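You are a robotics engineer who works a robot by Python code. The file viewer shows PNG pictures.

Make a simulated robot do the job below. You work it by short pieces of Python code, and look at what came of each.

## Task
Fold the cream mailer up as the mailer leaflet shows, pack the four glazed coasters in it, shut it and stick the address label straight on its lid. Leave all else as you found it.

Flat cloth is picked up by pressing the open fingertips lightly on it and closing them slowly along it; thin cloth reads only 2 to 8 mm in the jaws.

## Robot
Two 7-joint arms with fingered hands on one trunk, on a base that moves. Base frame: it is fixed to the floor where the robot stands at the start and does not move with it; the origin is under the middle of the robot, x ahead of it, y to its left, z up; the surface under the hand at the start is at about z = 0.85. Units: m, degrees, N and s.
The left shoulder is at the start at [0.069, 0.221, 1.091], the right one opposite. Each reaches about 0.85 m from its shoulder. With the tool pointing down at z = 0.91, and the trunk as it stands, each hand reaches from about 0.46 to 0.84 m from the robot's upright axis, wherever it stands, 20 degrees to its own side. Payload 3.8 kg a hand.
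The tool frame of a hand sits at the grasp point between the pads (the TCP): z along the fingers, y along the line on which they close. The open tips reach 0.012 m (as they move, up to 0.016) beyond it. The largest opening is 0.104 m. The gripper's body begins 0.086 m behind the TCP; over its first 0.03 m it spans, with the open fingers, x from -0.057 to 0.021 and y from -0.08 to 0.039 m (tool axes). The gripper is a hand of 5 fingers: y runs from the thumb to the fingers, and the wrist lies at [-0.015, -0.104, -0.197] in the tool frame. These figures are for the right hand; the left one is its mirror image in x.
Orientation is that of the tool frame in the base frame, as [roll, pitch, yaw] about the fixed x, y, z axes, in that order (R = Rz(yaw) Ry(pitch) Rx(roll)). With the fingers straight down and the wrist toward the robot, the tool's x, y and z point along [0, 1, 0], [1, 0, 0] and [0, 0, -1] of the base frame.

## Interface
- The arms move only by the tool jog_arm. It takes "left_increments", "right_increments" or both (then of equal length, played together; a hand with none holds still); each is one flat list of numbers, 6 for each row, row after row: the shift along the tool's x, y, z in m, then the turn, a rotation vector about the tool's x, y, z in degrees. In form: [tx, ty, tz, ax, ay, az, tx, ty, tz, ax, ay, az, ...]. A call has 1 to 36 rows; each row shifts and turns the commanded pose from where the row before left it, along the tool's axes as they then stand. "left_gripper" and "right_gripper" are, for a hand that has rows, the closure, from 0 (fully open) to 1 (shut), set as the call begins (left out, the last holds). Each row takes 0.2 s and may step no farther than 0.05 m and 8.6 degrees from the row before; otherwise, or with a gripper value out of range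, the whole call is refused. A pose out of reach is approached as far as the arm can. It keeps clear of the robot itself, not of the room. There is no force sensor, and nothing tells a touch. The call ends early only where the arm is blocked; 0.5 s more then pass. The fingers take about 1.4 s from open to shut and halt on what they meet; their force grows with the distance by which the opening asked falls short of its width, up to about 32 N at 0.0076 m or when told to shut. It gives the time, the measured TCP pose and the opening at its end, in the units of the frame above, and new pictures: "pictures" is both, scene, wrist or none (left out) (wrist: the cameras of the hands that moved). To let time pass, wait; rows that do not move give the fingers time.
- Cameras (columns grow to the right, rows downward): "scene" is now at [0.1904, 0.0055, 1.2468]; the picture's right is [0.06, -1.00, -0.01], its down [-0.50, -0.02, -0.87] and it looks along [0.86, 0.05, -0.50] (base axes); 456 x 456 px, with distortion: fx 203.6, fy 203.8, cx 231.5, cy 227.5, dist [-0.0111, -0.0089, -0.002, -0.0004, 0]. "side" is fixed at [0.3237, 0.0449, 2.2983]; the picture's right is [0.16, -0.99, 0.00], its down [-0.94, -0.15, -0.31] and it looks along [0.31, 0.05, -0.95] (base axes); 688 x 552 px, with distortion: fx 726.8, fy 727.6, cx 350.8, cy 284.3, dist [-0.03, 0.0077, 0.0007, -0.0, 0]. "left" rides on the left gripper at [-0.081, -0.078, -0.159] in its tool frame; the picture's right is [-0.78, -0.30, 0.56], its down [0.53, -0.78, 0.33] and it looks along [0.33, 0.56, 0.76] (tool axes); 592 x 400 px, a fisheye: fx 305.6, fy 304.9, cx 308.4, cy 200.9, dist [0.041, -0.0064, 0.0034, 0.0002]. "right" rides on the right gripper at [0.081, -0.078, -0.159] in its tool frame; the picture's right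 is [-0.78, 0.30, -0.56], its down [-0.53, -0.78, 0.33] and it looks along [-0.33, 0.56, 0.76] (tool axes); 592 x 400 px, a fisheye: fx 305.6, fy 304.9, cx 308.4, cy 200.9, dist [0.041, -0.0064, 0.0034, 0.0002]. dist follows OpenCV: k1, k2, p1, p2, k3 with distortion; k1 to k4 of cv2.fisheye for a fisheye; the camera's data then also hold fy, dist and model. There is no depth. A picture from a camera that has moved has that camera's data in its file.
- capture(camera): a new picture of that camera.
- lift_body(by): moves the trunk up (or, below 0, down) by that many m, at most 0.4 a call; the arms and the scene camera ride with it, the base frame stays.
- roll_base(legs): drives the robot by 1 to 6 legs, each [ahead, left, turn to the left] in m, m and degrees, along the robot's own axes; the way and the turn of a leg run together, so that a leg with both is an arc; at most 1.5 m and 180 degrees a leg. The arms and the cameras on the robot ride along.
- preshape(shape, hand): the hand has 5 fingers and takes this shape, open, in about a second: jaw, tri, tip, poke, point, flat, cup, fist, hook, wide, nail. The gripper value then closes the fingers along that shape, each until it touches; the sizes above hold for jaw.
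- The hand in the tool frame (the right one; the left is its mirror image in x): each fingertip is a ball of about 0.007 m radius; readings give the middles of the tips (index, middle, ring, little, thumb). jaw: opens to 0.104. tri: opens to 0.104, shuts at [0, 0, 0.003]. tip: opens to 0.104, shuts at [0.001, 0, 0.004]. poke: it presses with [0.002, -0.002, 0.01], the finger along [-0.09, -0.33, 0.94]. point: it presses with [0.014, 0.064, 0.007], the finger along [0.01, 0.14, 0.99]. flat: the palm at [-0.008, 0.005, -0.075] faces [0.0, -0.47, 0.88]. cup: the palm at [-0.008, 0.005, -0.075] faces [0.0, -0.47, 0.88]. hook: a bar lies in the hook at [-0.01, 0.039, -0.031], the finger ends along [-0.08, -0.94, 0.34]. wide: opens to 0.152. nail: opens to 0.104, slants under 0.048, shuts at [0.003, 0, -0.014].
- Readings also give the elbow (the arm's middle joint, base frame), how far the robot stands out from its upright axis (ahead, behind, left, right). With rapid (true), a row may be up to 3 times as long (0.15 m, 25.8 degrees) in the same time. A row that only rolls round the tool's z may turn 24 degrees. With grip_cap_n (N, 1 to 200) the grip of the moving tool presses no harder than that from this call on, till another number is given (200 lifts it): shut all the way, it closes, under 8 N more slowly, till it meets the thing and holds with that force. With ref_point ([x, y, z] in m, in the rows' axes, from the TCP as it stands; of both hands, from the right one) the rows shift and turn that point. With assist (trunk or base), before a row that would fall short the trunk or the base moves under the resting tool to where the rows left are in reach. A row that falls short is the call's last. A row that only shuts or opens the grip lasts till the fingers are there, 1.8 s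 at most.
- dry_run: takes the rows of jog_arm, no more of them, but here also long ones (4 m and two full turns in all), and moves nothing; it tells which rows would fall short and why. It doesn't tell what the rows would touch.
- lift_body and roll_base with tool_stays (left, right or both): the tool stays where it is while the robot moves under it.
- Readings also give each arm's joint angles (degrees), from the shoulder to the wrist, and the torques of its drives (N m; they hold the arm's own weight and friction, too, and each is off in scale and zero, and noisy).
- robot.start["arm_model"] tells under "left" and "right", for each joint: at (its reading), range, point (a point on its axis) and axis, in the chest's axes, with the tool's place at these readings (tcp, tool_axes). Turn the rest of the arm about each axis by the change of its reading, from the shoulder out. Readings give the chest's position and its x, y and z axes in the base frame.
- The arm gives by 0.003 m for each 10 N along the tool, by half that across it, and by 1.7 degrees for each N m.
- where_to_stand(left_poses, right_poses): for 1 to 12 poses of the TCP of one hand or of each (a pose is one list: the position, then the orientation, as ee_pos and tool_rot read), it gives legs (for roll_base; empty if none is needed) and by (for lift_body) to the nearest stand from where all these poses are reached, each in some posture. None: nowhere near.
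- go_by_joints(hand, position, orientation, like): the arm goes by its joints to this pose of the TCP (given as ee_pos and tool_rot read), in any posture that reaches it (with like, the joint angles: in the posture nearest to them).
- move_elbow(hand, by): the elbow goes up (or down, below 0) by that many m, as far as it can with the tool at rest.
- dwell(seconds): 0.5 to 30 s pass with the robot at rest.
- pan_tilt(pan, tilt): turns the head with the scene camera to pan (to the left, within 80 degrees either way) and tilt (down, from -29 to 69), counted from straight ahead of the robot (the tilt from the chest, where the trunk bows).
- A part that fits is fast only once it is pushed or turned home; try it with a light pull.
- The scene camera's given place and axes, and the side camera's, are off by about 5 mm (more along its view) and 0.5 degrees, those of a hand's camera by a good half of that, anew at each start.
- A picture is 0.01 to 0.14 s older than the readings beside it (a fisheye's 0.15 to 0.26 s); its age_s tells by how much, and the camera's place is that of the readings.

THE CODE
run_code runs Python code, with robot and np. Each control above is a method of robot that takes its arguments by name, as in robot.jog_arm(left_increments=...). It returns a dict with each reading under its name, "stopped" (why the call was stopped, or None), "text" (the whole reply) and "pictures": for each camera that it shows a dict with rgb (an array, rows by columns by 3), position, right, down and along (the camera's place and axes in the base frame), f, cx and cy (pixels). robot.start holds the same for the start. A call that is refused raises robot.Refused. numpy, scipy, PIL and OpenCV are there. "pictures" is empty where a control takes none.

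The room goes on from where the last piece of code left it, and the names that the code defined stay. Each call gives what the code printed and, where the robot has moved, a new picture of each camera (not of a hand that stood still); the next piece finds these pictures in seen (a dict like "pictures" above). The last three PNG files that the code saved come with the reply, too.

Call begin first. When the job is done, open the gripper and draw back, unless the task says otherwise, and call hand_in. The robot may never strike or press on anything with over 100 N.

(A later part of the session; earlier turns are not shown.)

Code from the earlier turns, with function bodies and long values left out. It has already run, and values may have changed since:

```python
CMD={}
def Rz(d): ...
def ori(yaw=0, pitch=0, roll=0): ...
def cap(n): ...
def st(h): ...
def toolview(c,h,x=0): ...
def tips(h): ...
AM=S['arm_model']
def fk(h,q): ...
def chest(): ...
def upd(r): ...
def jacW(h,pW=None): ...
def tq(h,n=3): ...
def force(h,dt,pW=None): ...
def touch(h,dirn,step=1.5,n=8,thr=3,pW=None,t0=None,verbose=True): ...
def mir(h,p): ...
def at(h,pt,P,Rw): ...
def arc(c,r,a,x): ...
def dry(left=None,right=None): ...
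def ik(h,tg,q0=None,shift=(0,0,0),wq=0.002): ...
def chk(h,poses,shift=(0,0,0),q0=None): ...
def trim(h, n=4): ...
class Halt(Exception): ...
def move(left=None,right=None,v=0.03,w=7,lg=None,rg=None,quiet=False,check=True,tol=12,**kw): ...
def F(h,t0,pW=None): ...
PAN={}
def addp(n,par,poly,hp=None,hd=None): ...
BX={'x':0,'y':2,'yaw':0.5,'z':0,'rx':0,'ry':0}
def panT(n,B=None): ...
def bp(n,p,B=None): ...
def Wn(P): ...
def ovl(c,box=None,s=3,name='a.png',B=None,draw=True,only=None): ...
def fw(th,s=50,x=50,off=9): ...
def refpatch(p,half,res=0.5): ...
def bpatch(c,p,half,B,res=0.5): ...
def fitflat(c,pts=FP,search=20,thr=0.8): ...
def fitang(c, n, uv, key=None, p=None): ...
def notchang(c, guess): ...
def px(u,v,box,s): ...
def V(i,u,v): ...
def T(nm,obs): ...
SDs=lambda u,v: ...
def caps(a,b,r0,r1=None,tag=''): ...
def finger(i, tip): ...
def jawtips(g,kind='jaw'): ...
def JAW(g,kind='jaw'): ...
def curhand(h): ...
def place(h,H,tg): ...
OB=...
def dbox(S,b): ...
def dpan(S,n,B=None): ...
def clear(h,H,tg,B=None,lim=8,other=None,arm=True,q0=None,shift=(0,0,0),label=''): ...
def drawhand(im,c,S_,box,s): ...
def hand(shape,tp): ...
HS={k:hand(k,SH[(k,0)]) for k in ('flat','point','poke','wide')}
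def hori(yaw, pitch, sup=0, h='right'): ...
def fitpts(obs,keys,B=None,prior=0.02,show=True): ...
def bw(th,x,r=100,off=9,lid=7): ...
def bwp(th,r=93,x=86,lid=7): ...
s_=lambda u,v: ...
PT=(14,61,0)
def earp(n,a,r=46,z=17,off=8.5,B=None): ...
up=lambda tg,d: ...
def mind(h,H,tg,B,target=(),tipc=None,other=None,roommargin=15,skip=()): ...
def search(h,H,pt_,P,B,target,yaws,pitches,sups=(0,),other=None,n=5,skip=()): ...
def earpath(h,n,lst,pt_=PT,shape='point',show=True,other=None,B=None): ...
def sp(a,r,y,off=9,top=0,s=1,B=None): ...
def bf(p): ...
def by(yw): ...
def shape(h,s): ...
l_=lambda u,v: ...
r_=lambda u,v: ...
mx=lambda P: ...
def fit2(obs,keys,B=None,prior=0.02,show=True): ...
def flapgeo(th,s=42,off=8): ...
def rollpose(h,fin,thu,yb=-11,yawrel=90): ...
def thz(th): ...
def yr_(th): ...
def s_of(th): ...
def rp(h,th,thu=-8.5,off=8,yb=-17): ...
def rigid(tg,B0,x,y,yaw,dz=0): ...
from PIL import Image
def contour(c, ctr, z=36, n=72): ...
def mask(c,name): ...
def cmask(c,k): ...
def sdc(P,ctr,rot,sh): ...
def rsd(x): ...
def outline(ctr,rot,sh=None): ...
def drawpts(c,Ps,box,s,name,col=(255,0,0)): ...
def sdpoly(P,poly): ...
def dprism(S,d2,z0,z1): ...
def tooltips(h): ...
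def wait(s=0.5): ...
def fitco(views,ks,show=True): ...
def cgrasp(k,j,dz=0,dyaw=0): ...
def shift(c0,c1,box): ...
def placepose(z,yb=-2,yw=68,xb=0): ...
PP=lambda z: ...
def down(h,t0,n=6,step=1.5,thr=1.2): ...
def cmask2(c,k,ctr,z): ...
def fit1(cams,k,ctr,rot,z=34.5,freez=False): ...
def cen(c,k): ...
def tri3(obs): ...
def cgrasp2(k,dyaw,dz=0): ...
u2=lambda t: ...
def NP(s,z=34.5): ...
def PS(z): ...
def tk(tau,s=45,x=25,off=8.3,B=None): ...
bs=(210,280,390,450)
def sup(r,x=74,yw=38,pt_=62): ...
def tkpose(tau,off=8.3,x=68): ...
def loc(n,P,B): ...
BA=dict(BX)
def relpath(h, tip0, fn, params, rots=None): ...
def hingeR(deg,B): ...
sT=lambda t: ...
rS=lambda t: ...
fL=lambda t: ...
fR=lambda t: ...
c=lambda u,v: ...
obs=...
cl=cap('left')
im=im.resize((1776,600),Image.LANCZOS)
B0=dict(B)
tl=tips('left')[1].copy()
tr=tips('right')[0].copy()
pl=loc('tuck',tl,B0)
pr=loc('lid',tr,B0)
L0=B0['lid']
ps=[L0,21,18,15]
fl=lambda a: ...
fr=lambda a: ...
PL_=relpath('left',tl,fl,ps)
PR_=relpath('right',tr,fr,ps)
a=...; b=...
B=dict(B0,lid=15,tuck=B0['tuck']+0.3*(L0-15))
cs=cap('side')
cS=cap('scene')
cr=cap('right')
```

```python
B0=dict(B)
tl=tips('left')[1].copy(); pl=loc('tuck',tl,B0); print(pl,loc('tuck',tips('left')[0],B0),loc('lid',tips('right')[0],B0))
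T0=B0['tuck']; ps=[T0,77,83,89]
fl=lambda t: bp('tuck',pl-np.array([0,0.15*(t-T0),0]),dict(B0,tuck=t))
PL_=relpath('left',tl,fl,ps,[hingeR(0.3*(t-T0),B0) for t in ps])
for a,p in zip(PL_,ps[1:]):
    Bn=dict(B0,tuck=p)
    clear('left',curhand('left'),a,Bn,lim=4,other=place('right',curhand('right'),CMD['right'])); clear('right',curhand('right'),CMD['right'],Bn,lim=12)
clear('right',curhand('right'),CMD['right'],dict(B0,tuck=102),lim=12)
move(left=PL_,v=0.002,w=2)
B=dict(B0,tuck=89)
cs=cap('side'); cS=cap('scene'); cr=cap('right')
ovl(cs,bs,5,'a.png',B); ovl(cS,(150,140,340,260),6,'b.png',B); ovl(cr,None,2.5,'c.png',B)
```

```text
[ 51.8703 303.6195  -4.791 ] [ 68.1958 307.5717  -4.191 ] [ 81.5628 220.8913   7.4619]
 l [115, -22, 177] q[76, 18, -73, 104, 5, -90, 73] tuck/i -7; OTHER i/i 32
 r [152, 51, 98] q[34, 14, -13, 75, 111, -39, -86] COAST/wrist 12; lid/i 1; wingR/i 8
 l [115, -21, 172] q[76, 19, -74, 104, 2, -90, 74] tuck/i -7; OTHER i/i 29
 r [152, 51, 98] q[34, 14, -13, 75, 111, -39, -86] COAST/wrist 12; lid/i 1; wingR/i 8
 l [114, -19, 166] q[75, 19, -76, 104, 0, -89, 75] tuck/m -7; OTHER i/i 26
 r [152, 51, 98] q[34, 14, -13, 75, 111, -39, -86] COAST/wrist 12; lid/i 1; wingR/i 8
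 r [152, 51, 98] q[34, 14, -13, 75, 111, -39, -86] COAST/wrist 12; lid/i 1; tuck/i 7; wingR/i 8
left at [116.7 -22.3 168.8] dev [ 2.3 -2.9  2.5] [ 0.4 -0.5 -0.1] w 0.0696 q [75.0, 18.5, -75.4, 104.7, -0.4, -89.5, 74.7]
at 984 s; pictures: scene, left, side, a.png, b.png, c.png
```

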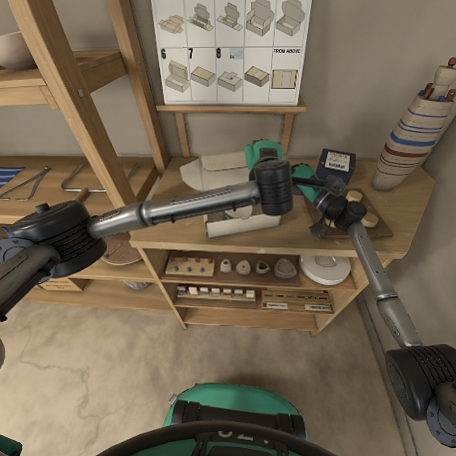

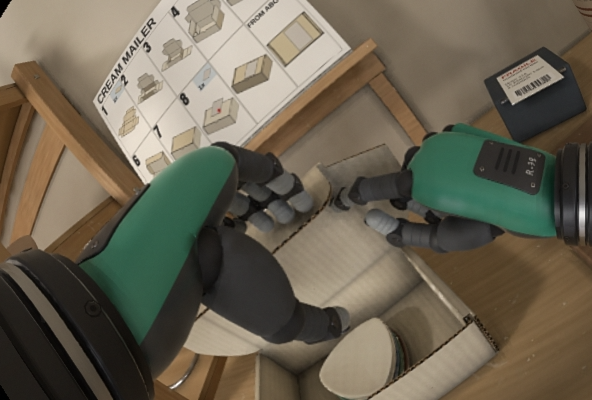

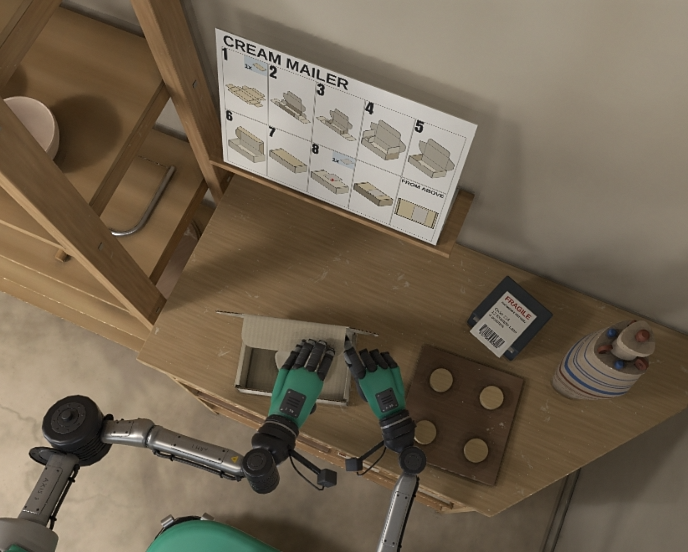

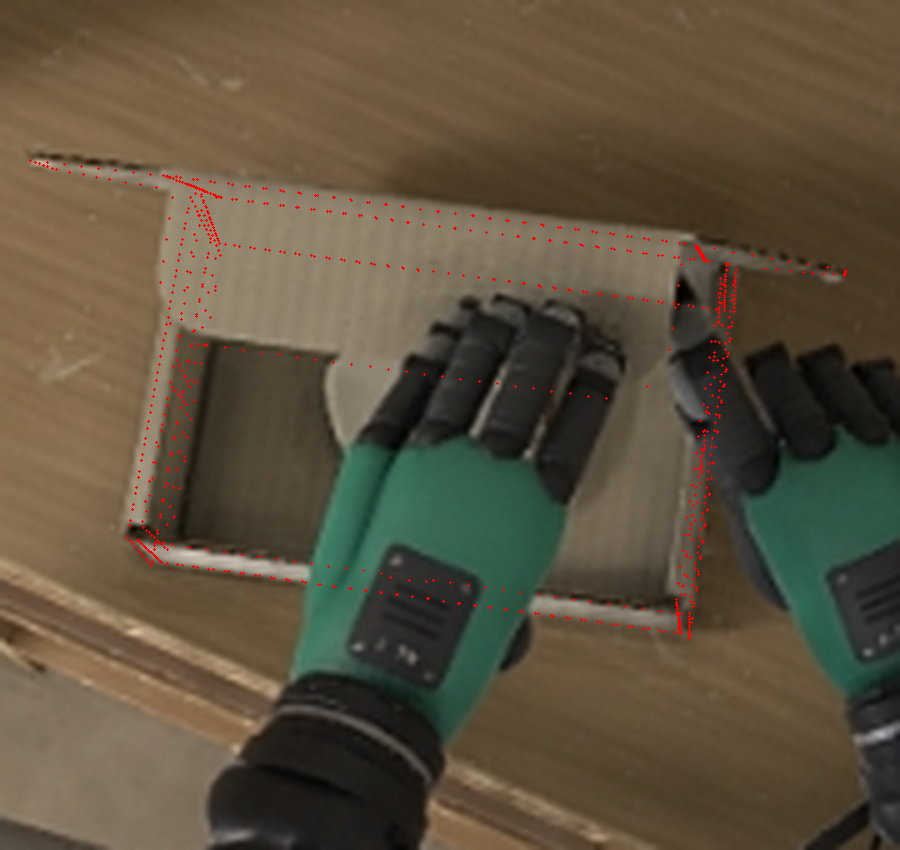

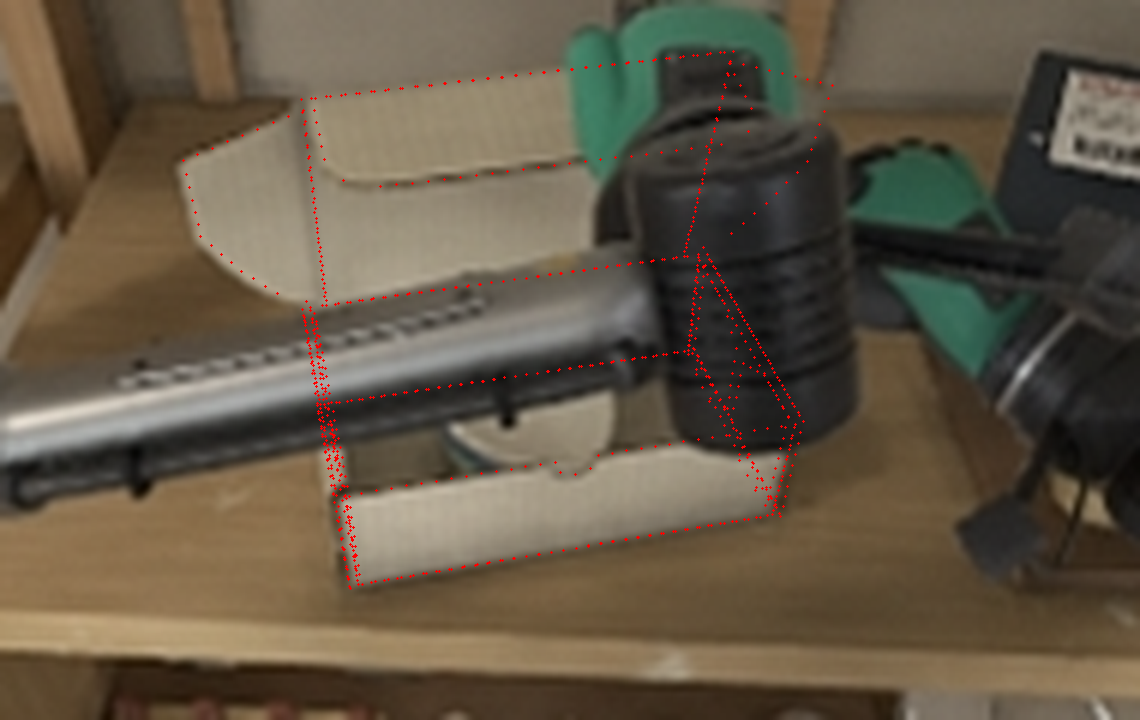

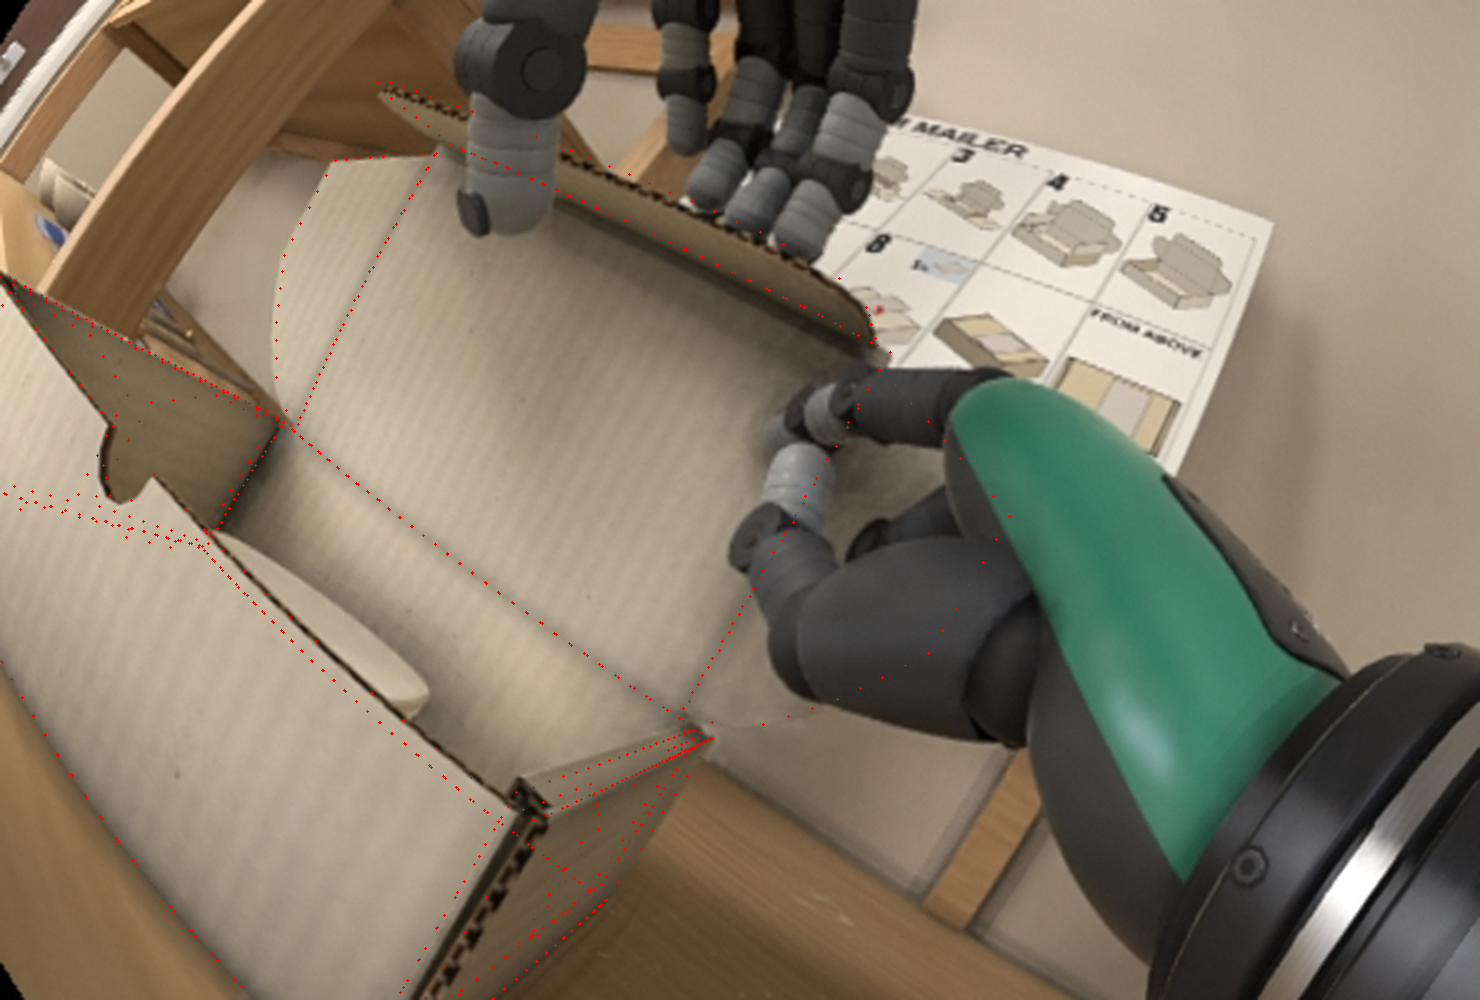

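```python
B0=dict(B,tuck=90)
tl=tips('left')[1].copy(); pl=loc('tuck',tl,B0)
T0=90; ps=[T0,95,100]
fl=lambda t: bp('tuck',pl-np.array([0,0.1*(t-T0),0]),dict(B0,tuck=t))
PL_=relpath('left',tl,fl,ps,[hingeR(0.3*(t-T0),B0) for t in ps])
move(left=PL_,v=0.002,w=2)
B=dict(B0,tuck=100)
cs=cap('side'); cS=cap('scene'); cr=cap('right')
ovl(cs,bs,5,'a.png',B); ovl(cS,(150,140,340,260),6,'b.png',B); ovl(cr,None,2.5,'c.png',B)
```

```text
left at [115.  -17.2 161.6] dev [ 1.6 -1.1  3.8] [ 0.1 -0.4 -0.1] w 0.0698 q [74.1, 19.0, -77.4, 104.5, -4.4, -88.3, 76.0]
at 986 s; pictures: scene, left, side, a.png, b.png, c.png
```

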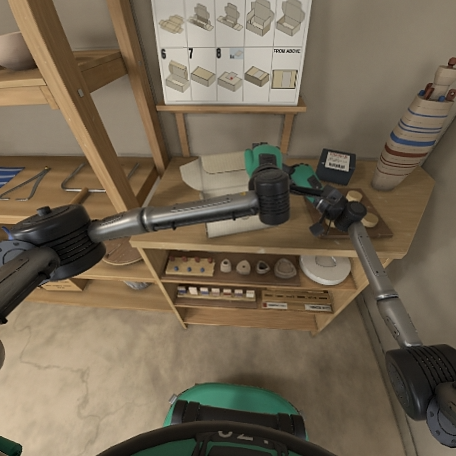

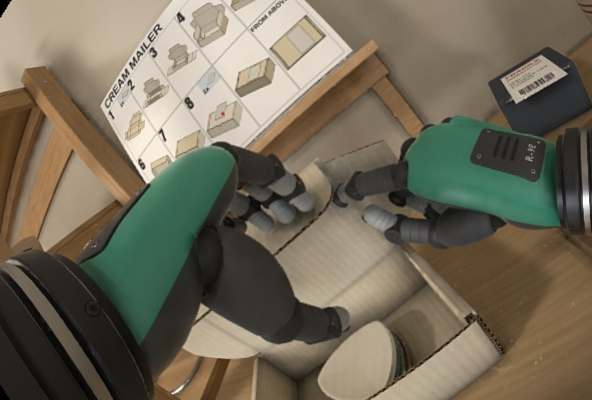

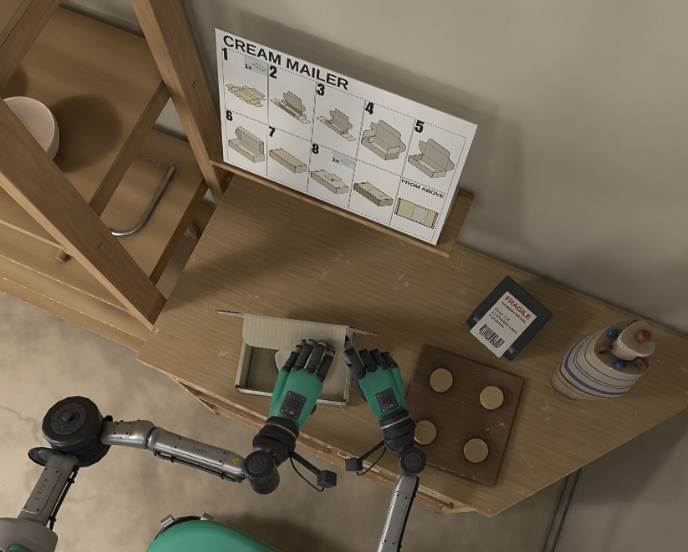

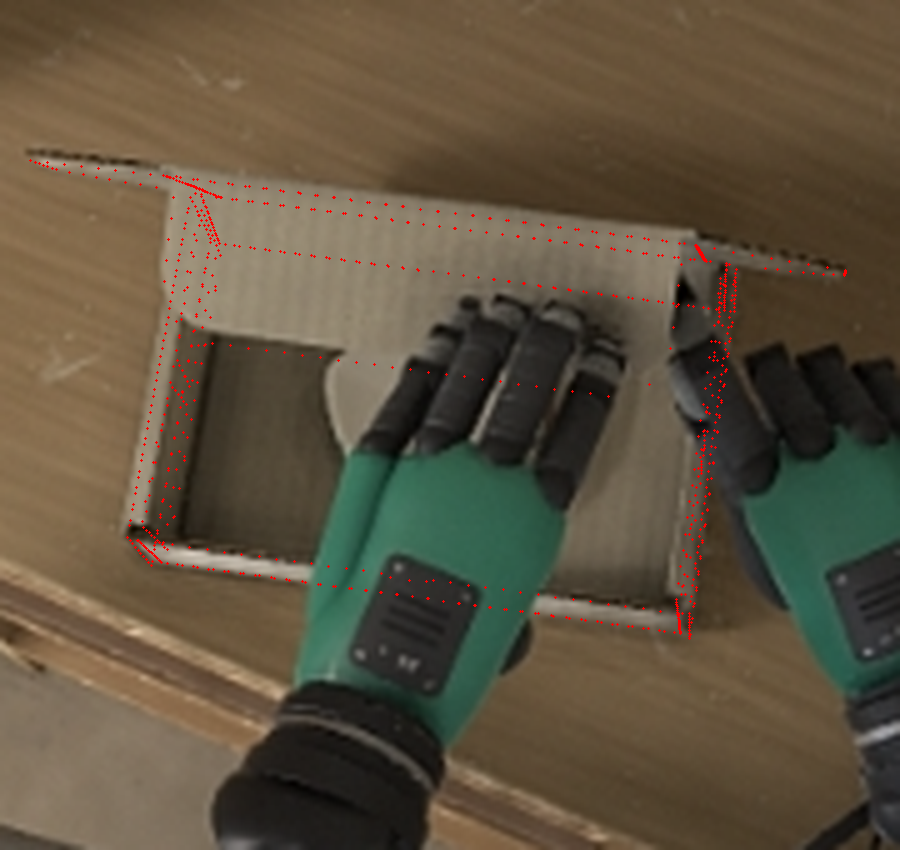

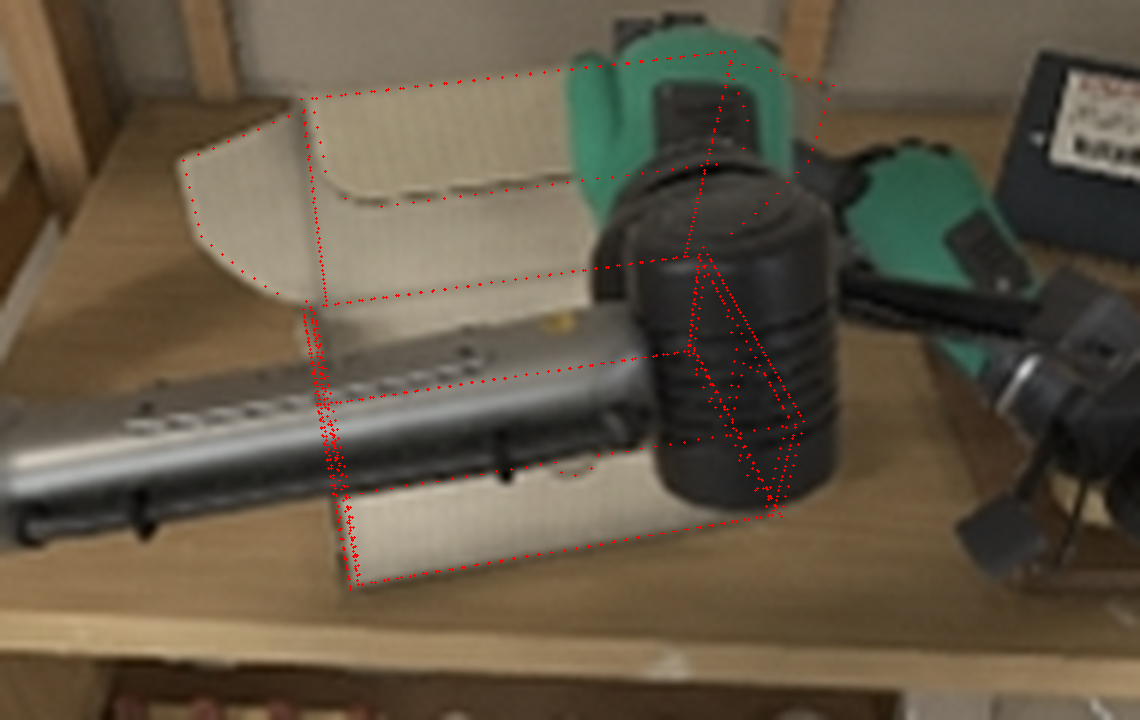

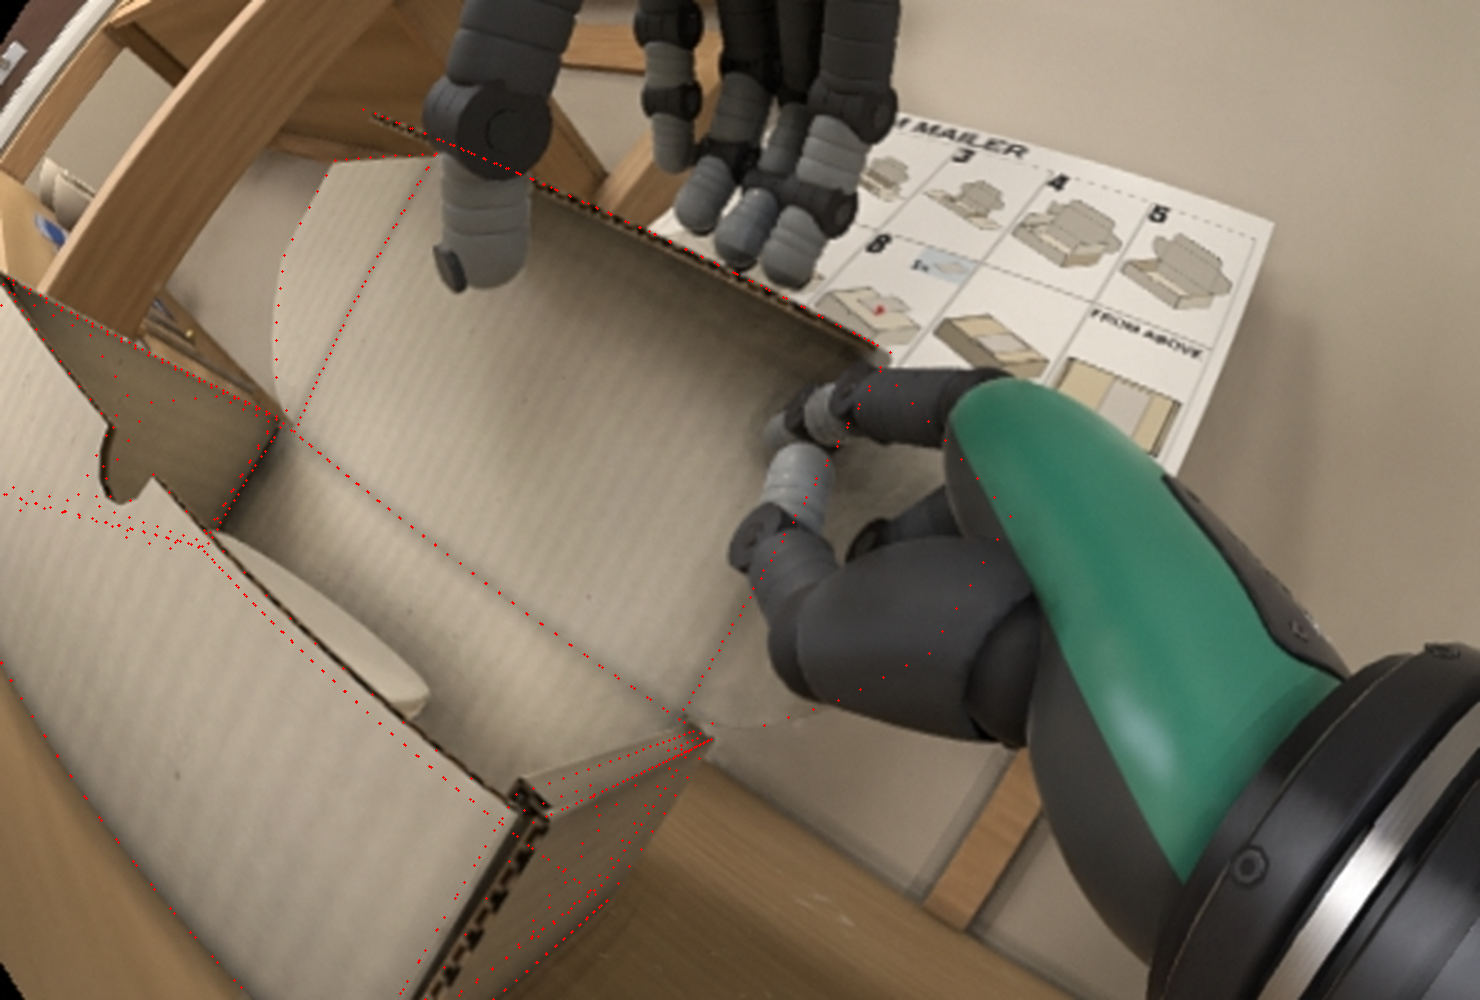

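```python
B0=dict(B)
tl=tips('left')[1].copy(); pl=loc('tuck',tl,B0)
ps=[100,90,80,70,60,50]
fl=lambda t: bp('tuck',pl,dict(B0,tuck=t))
PL_=relpath('left',tl,fl,ps)
move(left=PL_,v=0.005,w=2)
move(left=up(CMD['left'],Rz(B['yaw'])@np.array([-20,-45,15])),v=0.01)
# right: back along box -y and to the right
r1=up(CMD['right'],Rz(B['yaw'])@np.array([12,-25,8])); r2=up(r1,Rz(B['yaw'])@np.array([70,-20,40]))
B=dict(B0,tuck=66,lid=12)
for t in (r1,r2): clear('right',curhand('right'),t,B,other=place('left',curhand('left'),CMD['left']))
move(right=[r1,r2],v=0.01)
cs=cap('side'); cS=cap('scene'); cr=cap('right')
ovl(cs,bs,5,'a.png',B); ovl(cS,(150,140,340,260),6,'b.png',B); ovl(cr,None,2.5,'c.png',B)
```

```text
left at [112.2 -10.6 188.5] dev [ 0.7 -0.5 -0.6] [-0.3 -0.4 -0. ] w 0.0691 q [77.1, 18.8, -75.2, 103.9, -0.8, -88.5, 73.6]
left at [106.5 -60.6 204.4] dev [ 0.4 -1.5  0.3] [-0.2 -0.5 -0.2] w 0.0696 q [76.6, 21.2, -75.0, 114.8, -0.6, -97.0, 73.5]
 r [171, 31, 106] q[30, 17, -12, 82, 111, -39, -83] COAST/wrist 21
 r [244, 33, 146] q[32, 25, -8, 82, 114, -45, -77] 
right at [242.4  33.8 145.2] dev [-1.1  0.9 -0.9] [ 0.1 -0.1  0.1] w 0.0001 q [32.2, 25.3, -7.9, 82.7, 114.6, -44.2, -77.5]
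at 993 s; pictures: scene, right, left, side, a.png, b.png, c.png
```

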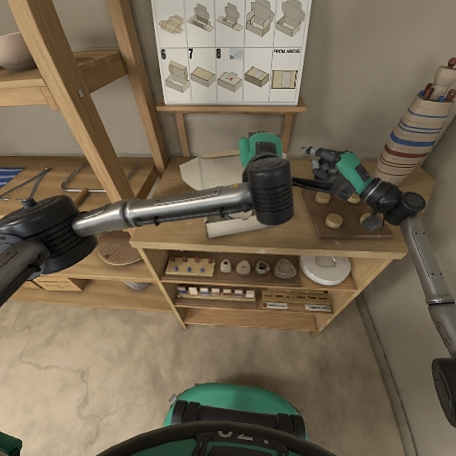

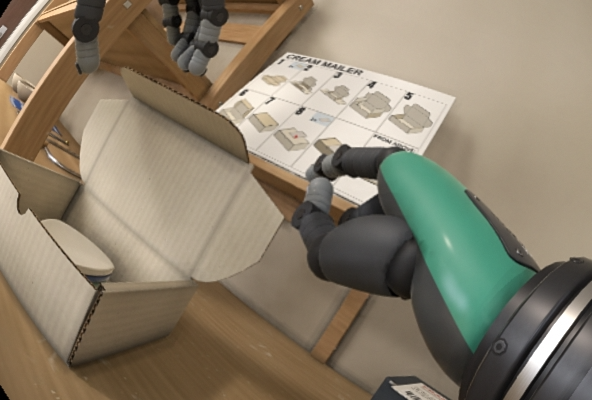

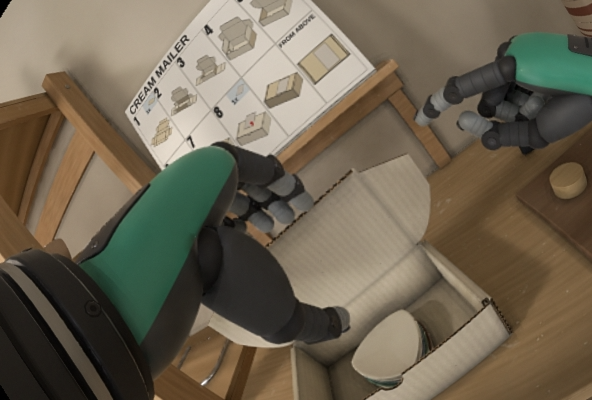

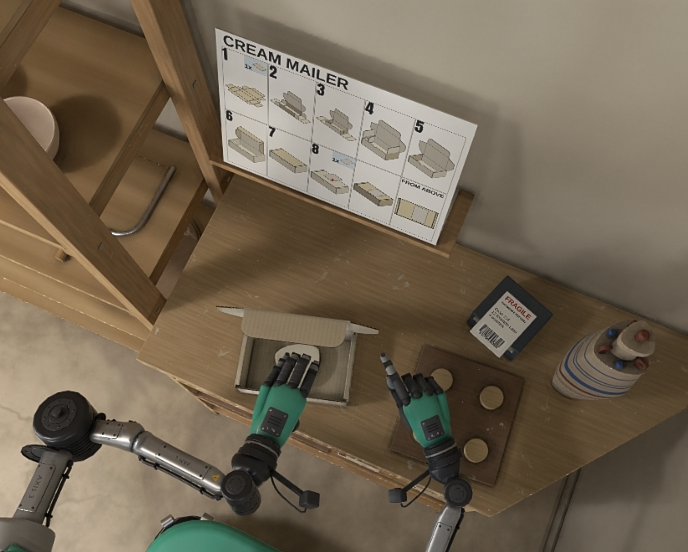

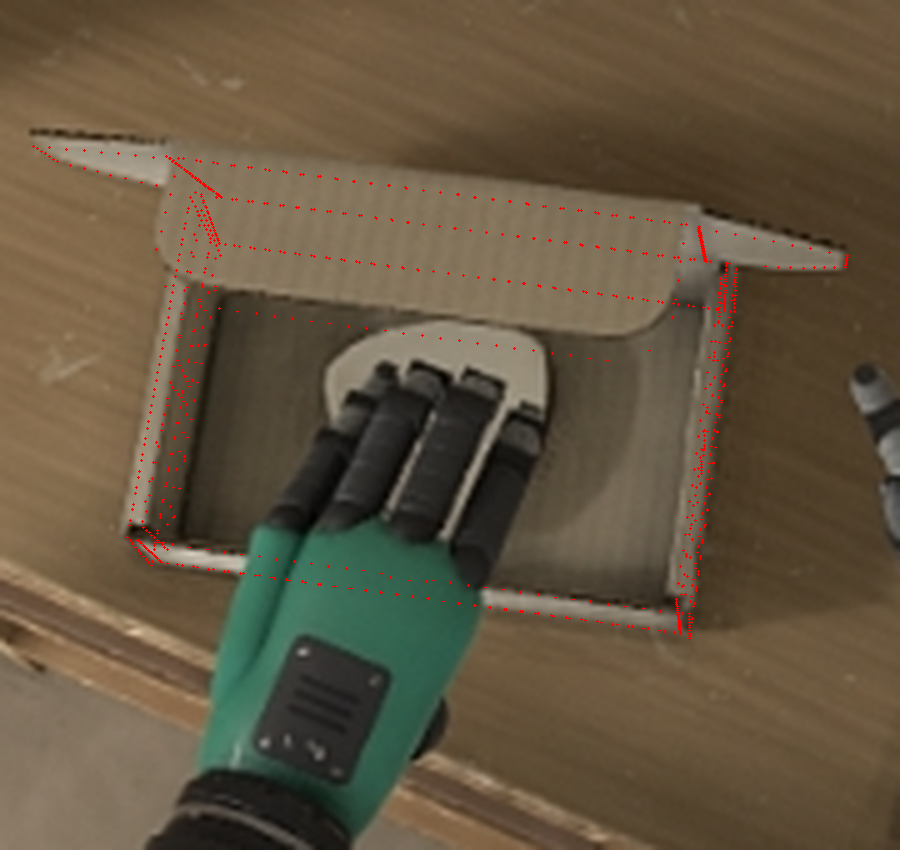

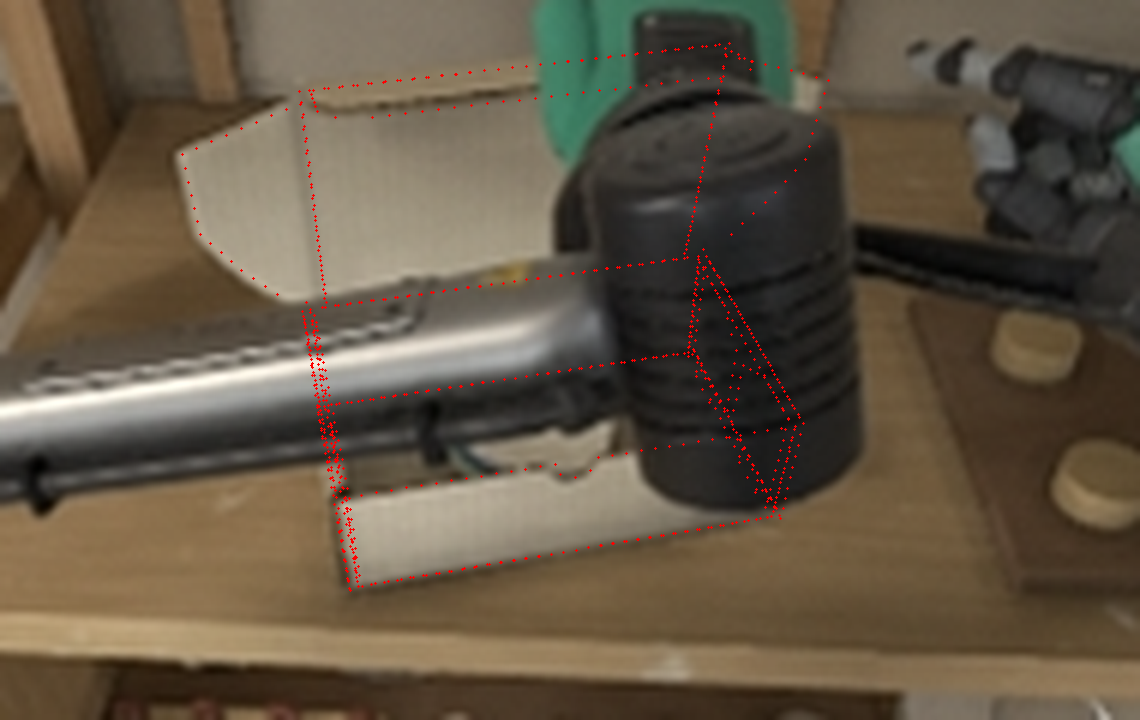

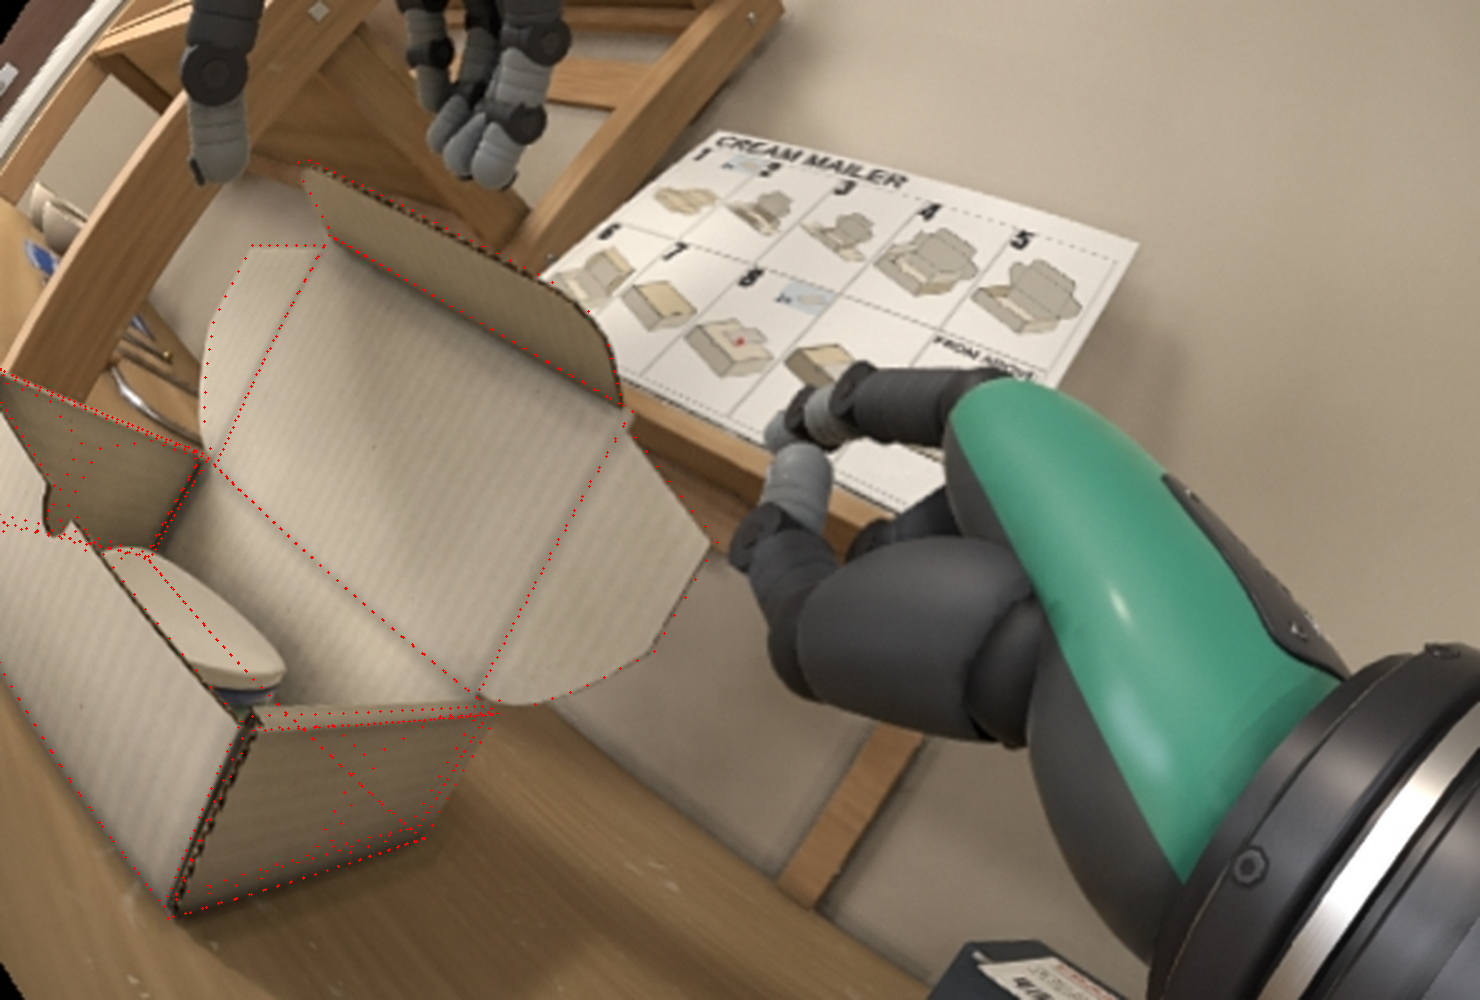

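```python
bS=(150,140,340,260)
obs=[(cs,'wingL',(-150.5,234),px(31,131,bs,5)),(cs,'wingR',(150.5,234),px(846,258,bs,5)),(cs,'lid',(96.5,259),px(699,207,bs,5)),
     (cr,'wingR',(150.5,234),px(710,545,(0,0),2.5)),(cr,'wingR',(150.5,188),px(652,652,(0,0),2.5)),(cr,'wingL',(-150.5,234),px(250,246,(0,0),2.5)),
     (cr,'tuck',(-72,317),px(313,170,(0,0),2.5)),(cr,'tuck',(72,317),px(563,293,(0,0),2.5)),(cr,'floor',(108.5,-66.3),px(175,915,(0,0),2.5)),
     (cs,'tuck',(72,317),px(612,336,bs,5)),(cS,'wingL',(-150.5,234),px(175,150,bS,6)),(cS,'floor',(-108.5,-66.3),px(349,589,bS,6))]
B=fit2(obs,['x','y','yaw','lid','tuck'],B); BX.update(B)
print(OB); print(PT,tooltips('right'))
S_,t_=HS['point']; print(len(t_),set(t_))
print(robot.start['arm_model']['left'])
```

```text
{'x': 54.2, 'y': -4.6, 'yaw': 18.2, 'lid': 9.1, 'tuck': 70.4}
[[-0.1, 0.9], [-0.0, -4.2], [-0.3, -0.3], [3.2, -1.4], [1.0, -1.6], [2.4, 0.3], [0.6, -1.0], [-2.5, -0.2], [0.1, 0.1], [-0.8, 1.2], [0.5, -0.1], [0.1, 0.2]]
{'table': ((-258, -122, -25), (800, 380, 2)), 'tray': ((265, -75, 0), (495, 165, 15)), 'disp': ((322, 184, 0), (400, 335, 79)), 'post': ((-320, -65, -800), (-272, 20, 1500)), 'ledge': ((-235, 235, 222), (245, 380, 560)), 'vase': ((520, 150, 0), (640, 290, 330)), 'rack': ((-1200, -70, -800), (-300, 380, 1500)), 'coast': ((283, -60, 0), (490, 152, 39)), 'disp2': ((380, 163, 0), (475, 330, 79))}
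(14, 61, 0) [[ 14.5  62.4   0.2]
 [ -9.3  -6.8 -56.3]
 [-25.2 -10.4 -62.7]
 [-37.9  -9.4 -67.4]
 [ 17.3  30.9 -26.2]]
132 {'i', 'm', 'cam', 'r', 'wrist', 'l', 't', 'palm'}
{'at': [91.74, 52.56, -31.02, 111.19, 69.76, -115.17, 39.79], 'range': [[-66.0, 170.0], [-23.0, 147.0], [-147.0, 147.0], [2.0, 144.0], [-164.0, 164.0], [-115.0, 115.0], [-172.0, 172.0]], 'point': [[0.0396, 0.1521, 0.0002], [0.0396, 0.2211, 0.0002], [0.0929, 0.2907, 0.0018], [0.2284, 0.4437, 0.0314], [0.2636, 0.4015, 0.1255], [0.2942, 0.2723, 0.3048], [0.3357, 0.2723, 0.2686]], 'axis': [[0.0, -1.0, 0.0], [-0.0307, 0.0, 0.9995], [-0.6076, -0.794, -0.0187], [0.696, -0.521, -0.4942], [-0.1372, 0.5791, -0.8036], [-0.4205, -0.7686, -0.4821], [-0.7534, -0.0003, 0.6576]], 'slides': [False, False, False, False, False, False, False], 'tcp': [0.4371, 0.2574, 0.1333], 'tool_axes': [[-0.0004, 1.0, -0.0001], [0.9786, 0.0004, 0.2059], [0.2059, 0.0, -0.9786]]}
at 993 s; pictures: none, as the robot has not moved
```

```python
OB['coast']=((300,-45,0),(465,128,31))
def tpinch(h,x,s=36,B=None,dy=0,dp=0):
    B=B or BX; return at(h,(0,0,3),bp('tuck',np.array([x,259+s,0.]),B),ori(B['yaw']+dy,B['back']+B['lid']+B['tuck']-90+dp))
def wtip(side,th,r=42,y=205,off=8.3,B=None):
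    sg=1 if side=='R' else -1
    return bp('wing'+side,np.array([sg*(96+r),y,-off]),dict(B or BX,**{'wing'+side:th}))
def dists(h,H,tg,B,other=None,skiptip=None):
    S_,t=place(h,H,tg); t=np.array(t); out={}
    m=np.ones(len(S_),bool)
    if skiptip is not None: m=np.linalg.norm(S_[:,:3]-skiptip,axis=1)>14
    for n,b in OB.items():
        d=dbox(S_,b); i=d.argmin(); out[n]=(d[i]-(0 if n=='table' else 12),t[i])
    for n in PAN:
        d=dpan(S_[m],n,B); i=d.argmin(); out[n]=(d[i],t[m][i])
    if other is not None:
        O,to=other; d=np.linalg.norm(S_[:,None,:3]-O[None,:,:3],axis=-1)-S_[:,None,3]-O[None,:,3]; i,j=np.unravel_index(d.argmin(),d.shape)
        out['other']=(d[i,j]-8,t[i]+'-'+to[j])
    return out
for x in (-40,-10,20):
    clear('right',JAW(0.97),tpinch('right',x),BX,lim=15,label='pinch %d'%x)
O=place('right',JAW(0.97),tpinch('right',-10))
rg=np.array(AM['left']['range'])
for th in (0,45,90,115,137):
    Bn=dict(BX,wingL=th); P=wtip('L',th); res=[]
    for yw in range(-110,-10,15):
        for pt_ in (0,20,40,60,80):
            for sp in (-30,0,30,60):
                tg=at('left',PT,P,hori(by(yw),pt_,sp,'left')); d=dists('left',HS['point'],tg,Bn,O,P)
                wd=d.pop('wingL'); k=min(d,key=lambda k:d[k][0])
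                if d[k][0]>8 and wd[0]>2: res.append((yw,pt_,sp,round(wd[0]),round(d[k][0]),k,tg))
    ok=[]
    for r in res:
        q,e,ea,pt=ik('left',r[-1])
        if e<1 and ea<1: ok.append(r[:6]+(int(np.minimum(q-rg[:,0],rg[:,1]-q).min()),))
    print(th,np.round(P),len(res),ok)
```

```text
pinch -40 r [11, 0, 204] q[21, -9, -29, 97, 87, 10, -93] tuck/i 0
pinch -10 r [39, 9, 204] q[20, -9, -24, 98, 91, 6, -96] tuck/i 0
pinch 20 r [68, 19, 204] q[21, -5, -23, 99, 98, 5, -99] tuck/i 0
0 [-99.  19. 142.] 3 [(-35, 0, 30, 4, 29, 'post', 39), (-35, 0, 60, 5, 28, 'post', 32), (-35, 20, 60, 2, 39, 'post', 38)]
45 [-83. -10. 139.] 25 [(-65, 20, 0, 3, 14, 'post', 43), (-65, 40, 0, 5, 12, 'post', 45), (-65, 60, 0, 5, 12, 'post', 54), (-50, 0, 30, 8, 11, 'post', 29), (-50, 0, 60, 13, 9, 'post', 23), (-50, 20, 30, 9, 32, 'post', 39), (-50, 20, 60, 14, 24, 'post', 33), (-50, 40, 30, 9, 35, 'post', 41), (-50, 40, 60, 14, 24, 'post', 53), (-50, 60, 30, 9, 27, 'table', 53), (-35, 0, 30, 7, 37, 'lid', 35), (-35, 0, 60, 12, 42, 'lid', 31), (-35, 20, 30, 7, 41, 'lid', 26), (-35, 20, 60, 12, 45, 'lid', 31), (-35, 40, 30, 6, 45, 'lid', 28), (-35, 40, 60, 11, 47, 'lid', 38), (-35, 60, 60, 11, 10, 'table', 54), (-20, 0, 30, 4, 38, 'lid', 27), (-20, 0, 60, 8, 44, 'lid', 24), (-20, 20, 30, 5, 42, 'lid', 18), (-20, 20, 60, 9, 46, 'lid', 21), (-20, 40, 30, 3, 43, 'other', 20), (-20, 40, 60, 8, 48, 'lid', 28), (-20, 60, 60, 7, 22, 'table', 44)]
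90 [-51. -18. 137.] 44 [(-80, 20, -30, 3, 24, 'post', 41), (-80, 40, -30, 8, 19, 'post', 43), (-80, 60, -30, 11, 20, 'post', 1), (-65, 20, 0, 4, 34, 'lid', 39), (-65, 40, -30, 5, 44, 'lid', 29), (-65, 40, 0, 9, 38, 'lid', 40), (-65, 40, 30, 12, 11, 'rack', 53), (-65, 60, -30, 9, 40, 'brL', 29), (-65, 60, 0, 12, 40, 'sideL', 50), (-50, 0, 30, 5, 28, 'lid', 32), (-50, 0, 60, 10, 24, 'post', 26), (-50, 20, 0, 4, 34, 'tuck', 27), (-50, 20, 30, 9, 32, 'lid', 35), (-50, 20, 60, 13, 32, 'lid', 41), (-50, 40, -30, 3, 44, 'lid', 20), (-50, 40, 0, 8, 40, 'lid', 27), (-50, 40, 30, 12, 37, 'lid', 37), (-50, 40, 60, 14, 34, 'lid', 48), (-50, 60, -30, 5, 36, 'brL', 29), (-50, 60, 0, 11, 35, 'sideL', 12), (-50, 60, 30, 14, 28, 'table', 49), (-50, 80, -30, 7, 10, 'table', 27), (-35, 0, 30, 6, 30, 'lid', 32), (-35, 0, 60, 12, 32, 'lid', 30), (-35, 20, 0, 3, 33, 'tuck', 19), (-35, 20, 30, 9, 35, 'lid', 23), (-35, 20, 60, 14, 36, 'lid', 27), (-35, 40, 0, 6, 27, 'other', 18), (-35, 40, 30, 12, 39, 'lid', 25), (-35, 40, 60, 15, 38, 'lid', 35), (-35, 60, 0, 8, 31, 'sideL', 28), (-35, 60, 60, 16, 14, 'table', 51), (-35, 80, -30, 3, 12, 'sideL', 26), (-35, 80, 0, 9, 10, 'table', 24), (-20, 0, 30, 7, 32, 'lid', 25), (-20, 0, 60, 13, 36, 'lid', 21), (-20, 20, 30, 9, 37, 'lid', 16), (-20, 20, 60, 14, 39, 'lid', 18), (-20, 40, 30, 10, 23, 'other', 18), (-20, 40, 60, 15, 35, 'brL', 26), (-20, 60, 0, 5, 21, 'sideL', 25), (-20, 60, 30, 11, 22, 'sideL', 19), (-20, 60, 60, 15, 22, 'sideL', 42)]
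115 [-34. -12. 137.] 43 [(-80, 20, -30, 5, 29, 'tuck', 41), (-80, 40, -30, 10, 26, 'post', 44), (-80, 60, -30, 13, 29, 'post', 1), (-65, 20, -30, 4, 29, 'tuck', 29), (-65, 20, 0, 4, 24, 'tuck', 40), (-65, 40, -30, 9, 41, 'lid', 30), (-65, 40, 0, 9, 34, 'lid', 40), (-65, 60, -30, 12, 29, 'sideL', 29), (-50, 0, 60, 6, 21, 'lid', 28), (-50, 20, -30, 2, 28, 'tuck', 21), (-50, 20, 0, 4, 24, 'tuck', 28), (-50, 20, 30, 6, 28, 'lid', 35), (-50, 20, 60, 9, 25, 'lid', 41), (-50, 40, -30, 7, 38, 'other', 21), (-50, 40, 0, 9, 37, 'lid', 27), (-50, 40, 30, 10, 31, 'lid', 38), (-50, 40, 60, 11, 27, 'lid', 48), (-50, 60, -30, 10, 27, 'brL', 30), (-50, 60, 0, 13, 27, 'brL', 15), (-50, 60, 30, 13, 26, 'table', 49), (-35, 0, 30, 3, 21, 'tuck', 33), (-35, 0, 60, 8, 26, 'lid', 31), (-35, 20, 0, 3, 24, 'tuck', 21), (-35, 20, 30, 8, 31, 'lid', 24), (-35, 20, 60, 11, 29, 'lid', 28), (-35, 40, 0, 8, 11, 'other', 19), (-35, 40, 30, 11, 34, 'lid', 26), (-35, 40, 60, 13, 28, 'sideL', 35), (-35, 60, -30, 7, 19, 'sideL', 27), (-35, 60, 0, 12, 21, 'sideL', 29), (-35, 60, 60, 14, 11, 'sideL', 51), (-20, 0, 30, 5, 21, 'tuck', 27), (-20, 0, 60, 11, 30, 'lid', 22), (-20, 20, 0, 3, 23, 'tuck', 18), (-20, 20, 30, 8, 32, 'tuck', 18), (-20, 20, 60, 13, 33, 'lid', 19), (-20, 40, 30, 12, 9, 'other', 20), (-20, 40, 60, 15, 23, 'brL', 27), (-20, 60, -30, 4, 10, 'other', 23), (-20, 60, 0, 9, 12, 'sideL', 27), (-20, 60, 30, 14, 12, 'brL', 22)]
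137 [-22.  -1. 137.] 35 [(-80, 20, -30, 6, 21, 'tuck', 44), (-80, 40, -30, 10, 25, 'post', 46), (-80, 60, -30, 13, 25, 'post', 1), (-65, 20, -30, 5, 21, 'tuck', 32), (-65, 20, 0, 2, 15, 'tuck', 42), (-65, 40, -30, 10, 34, 'lid', 32), (-65, 40, 0, 7, 27, 'lid', 42), (-65, 60, -30, 13, 24, 'sideL', 28), (-50, 20, -30, 4, 19, 'other', 24), (-50, 20, 0, 3, 16, 'tuck', 30), (-50, 20, 30, 3, 21, 'lid', 37), (-50, 20, 60, 3, 16, 'lid', 43), (-50, 40, -30, 9, 23, 'other', 23), (-50, 40, 0, 8, 30, 'lid', 29), (-50, 40, 30, 7, 24, 'lid', 39), (-50, 40, 60, 6, 19, 'lid', 50), (-50, 60, -30, 13, 20, 'sideL', 32), (-50, 60, 0, 12, 22, 'sideL', 16), (-50, 60, 30, 10, 23, 'brL', 51), (-35, 0, 60, 4, 18, 'lid', 33), (-35, 20, 0, 3, 16, 'tuck', 23), (-35, 20, 30, 5, 24, 'lid', 26), (-35, 20, 60, 7, 22, 'lid', 30), (-35, 40, 30, 9, 28, 'lid', 28), (-35, 40, 60, 9, 20, 'sideL', 37), (-35, 60, -30, 11, 13, 'sideL', 29), (-35, 60, 0, 13, 14, 'brL', 31), (-35, 60, 30, 13, 14, 'sideL', 1), (-20, 0, 60, 7, 23, 'lid', 25), (-20, 20, 0, 3, 16, 'tuck', 21), (-20, 20, 30, 7, 25, 'tuck', 20), (-20, 20, 60, 10, 26, 'lid', 22), (-20, 40, 60, 12, 15, 'brL', 29), (-20, 60, 0, 12, 13, 'inL', 30)]
at 993 s; pictures: none, as the robot has not moved
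```

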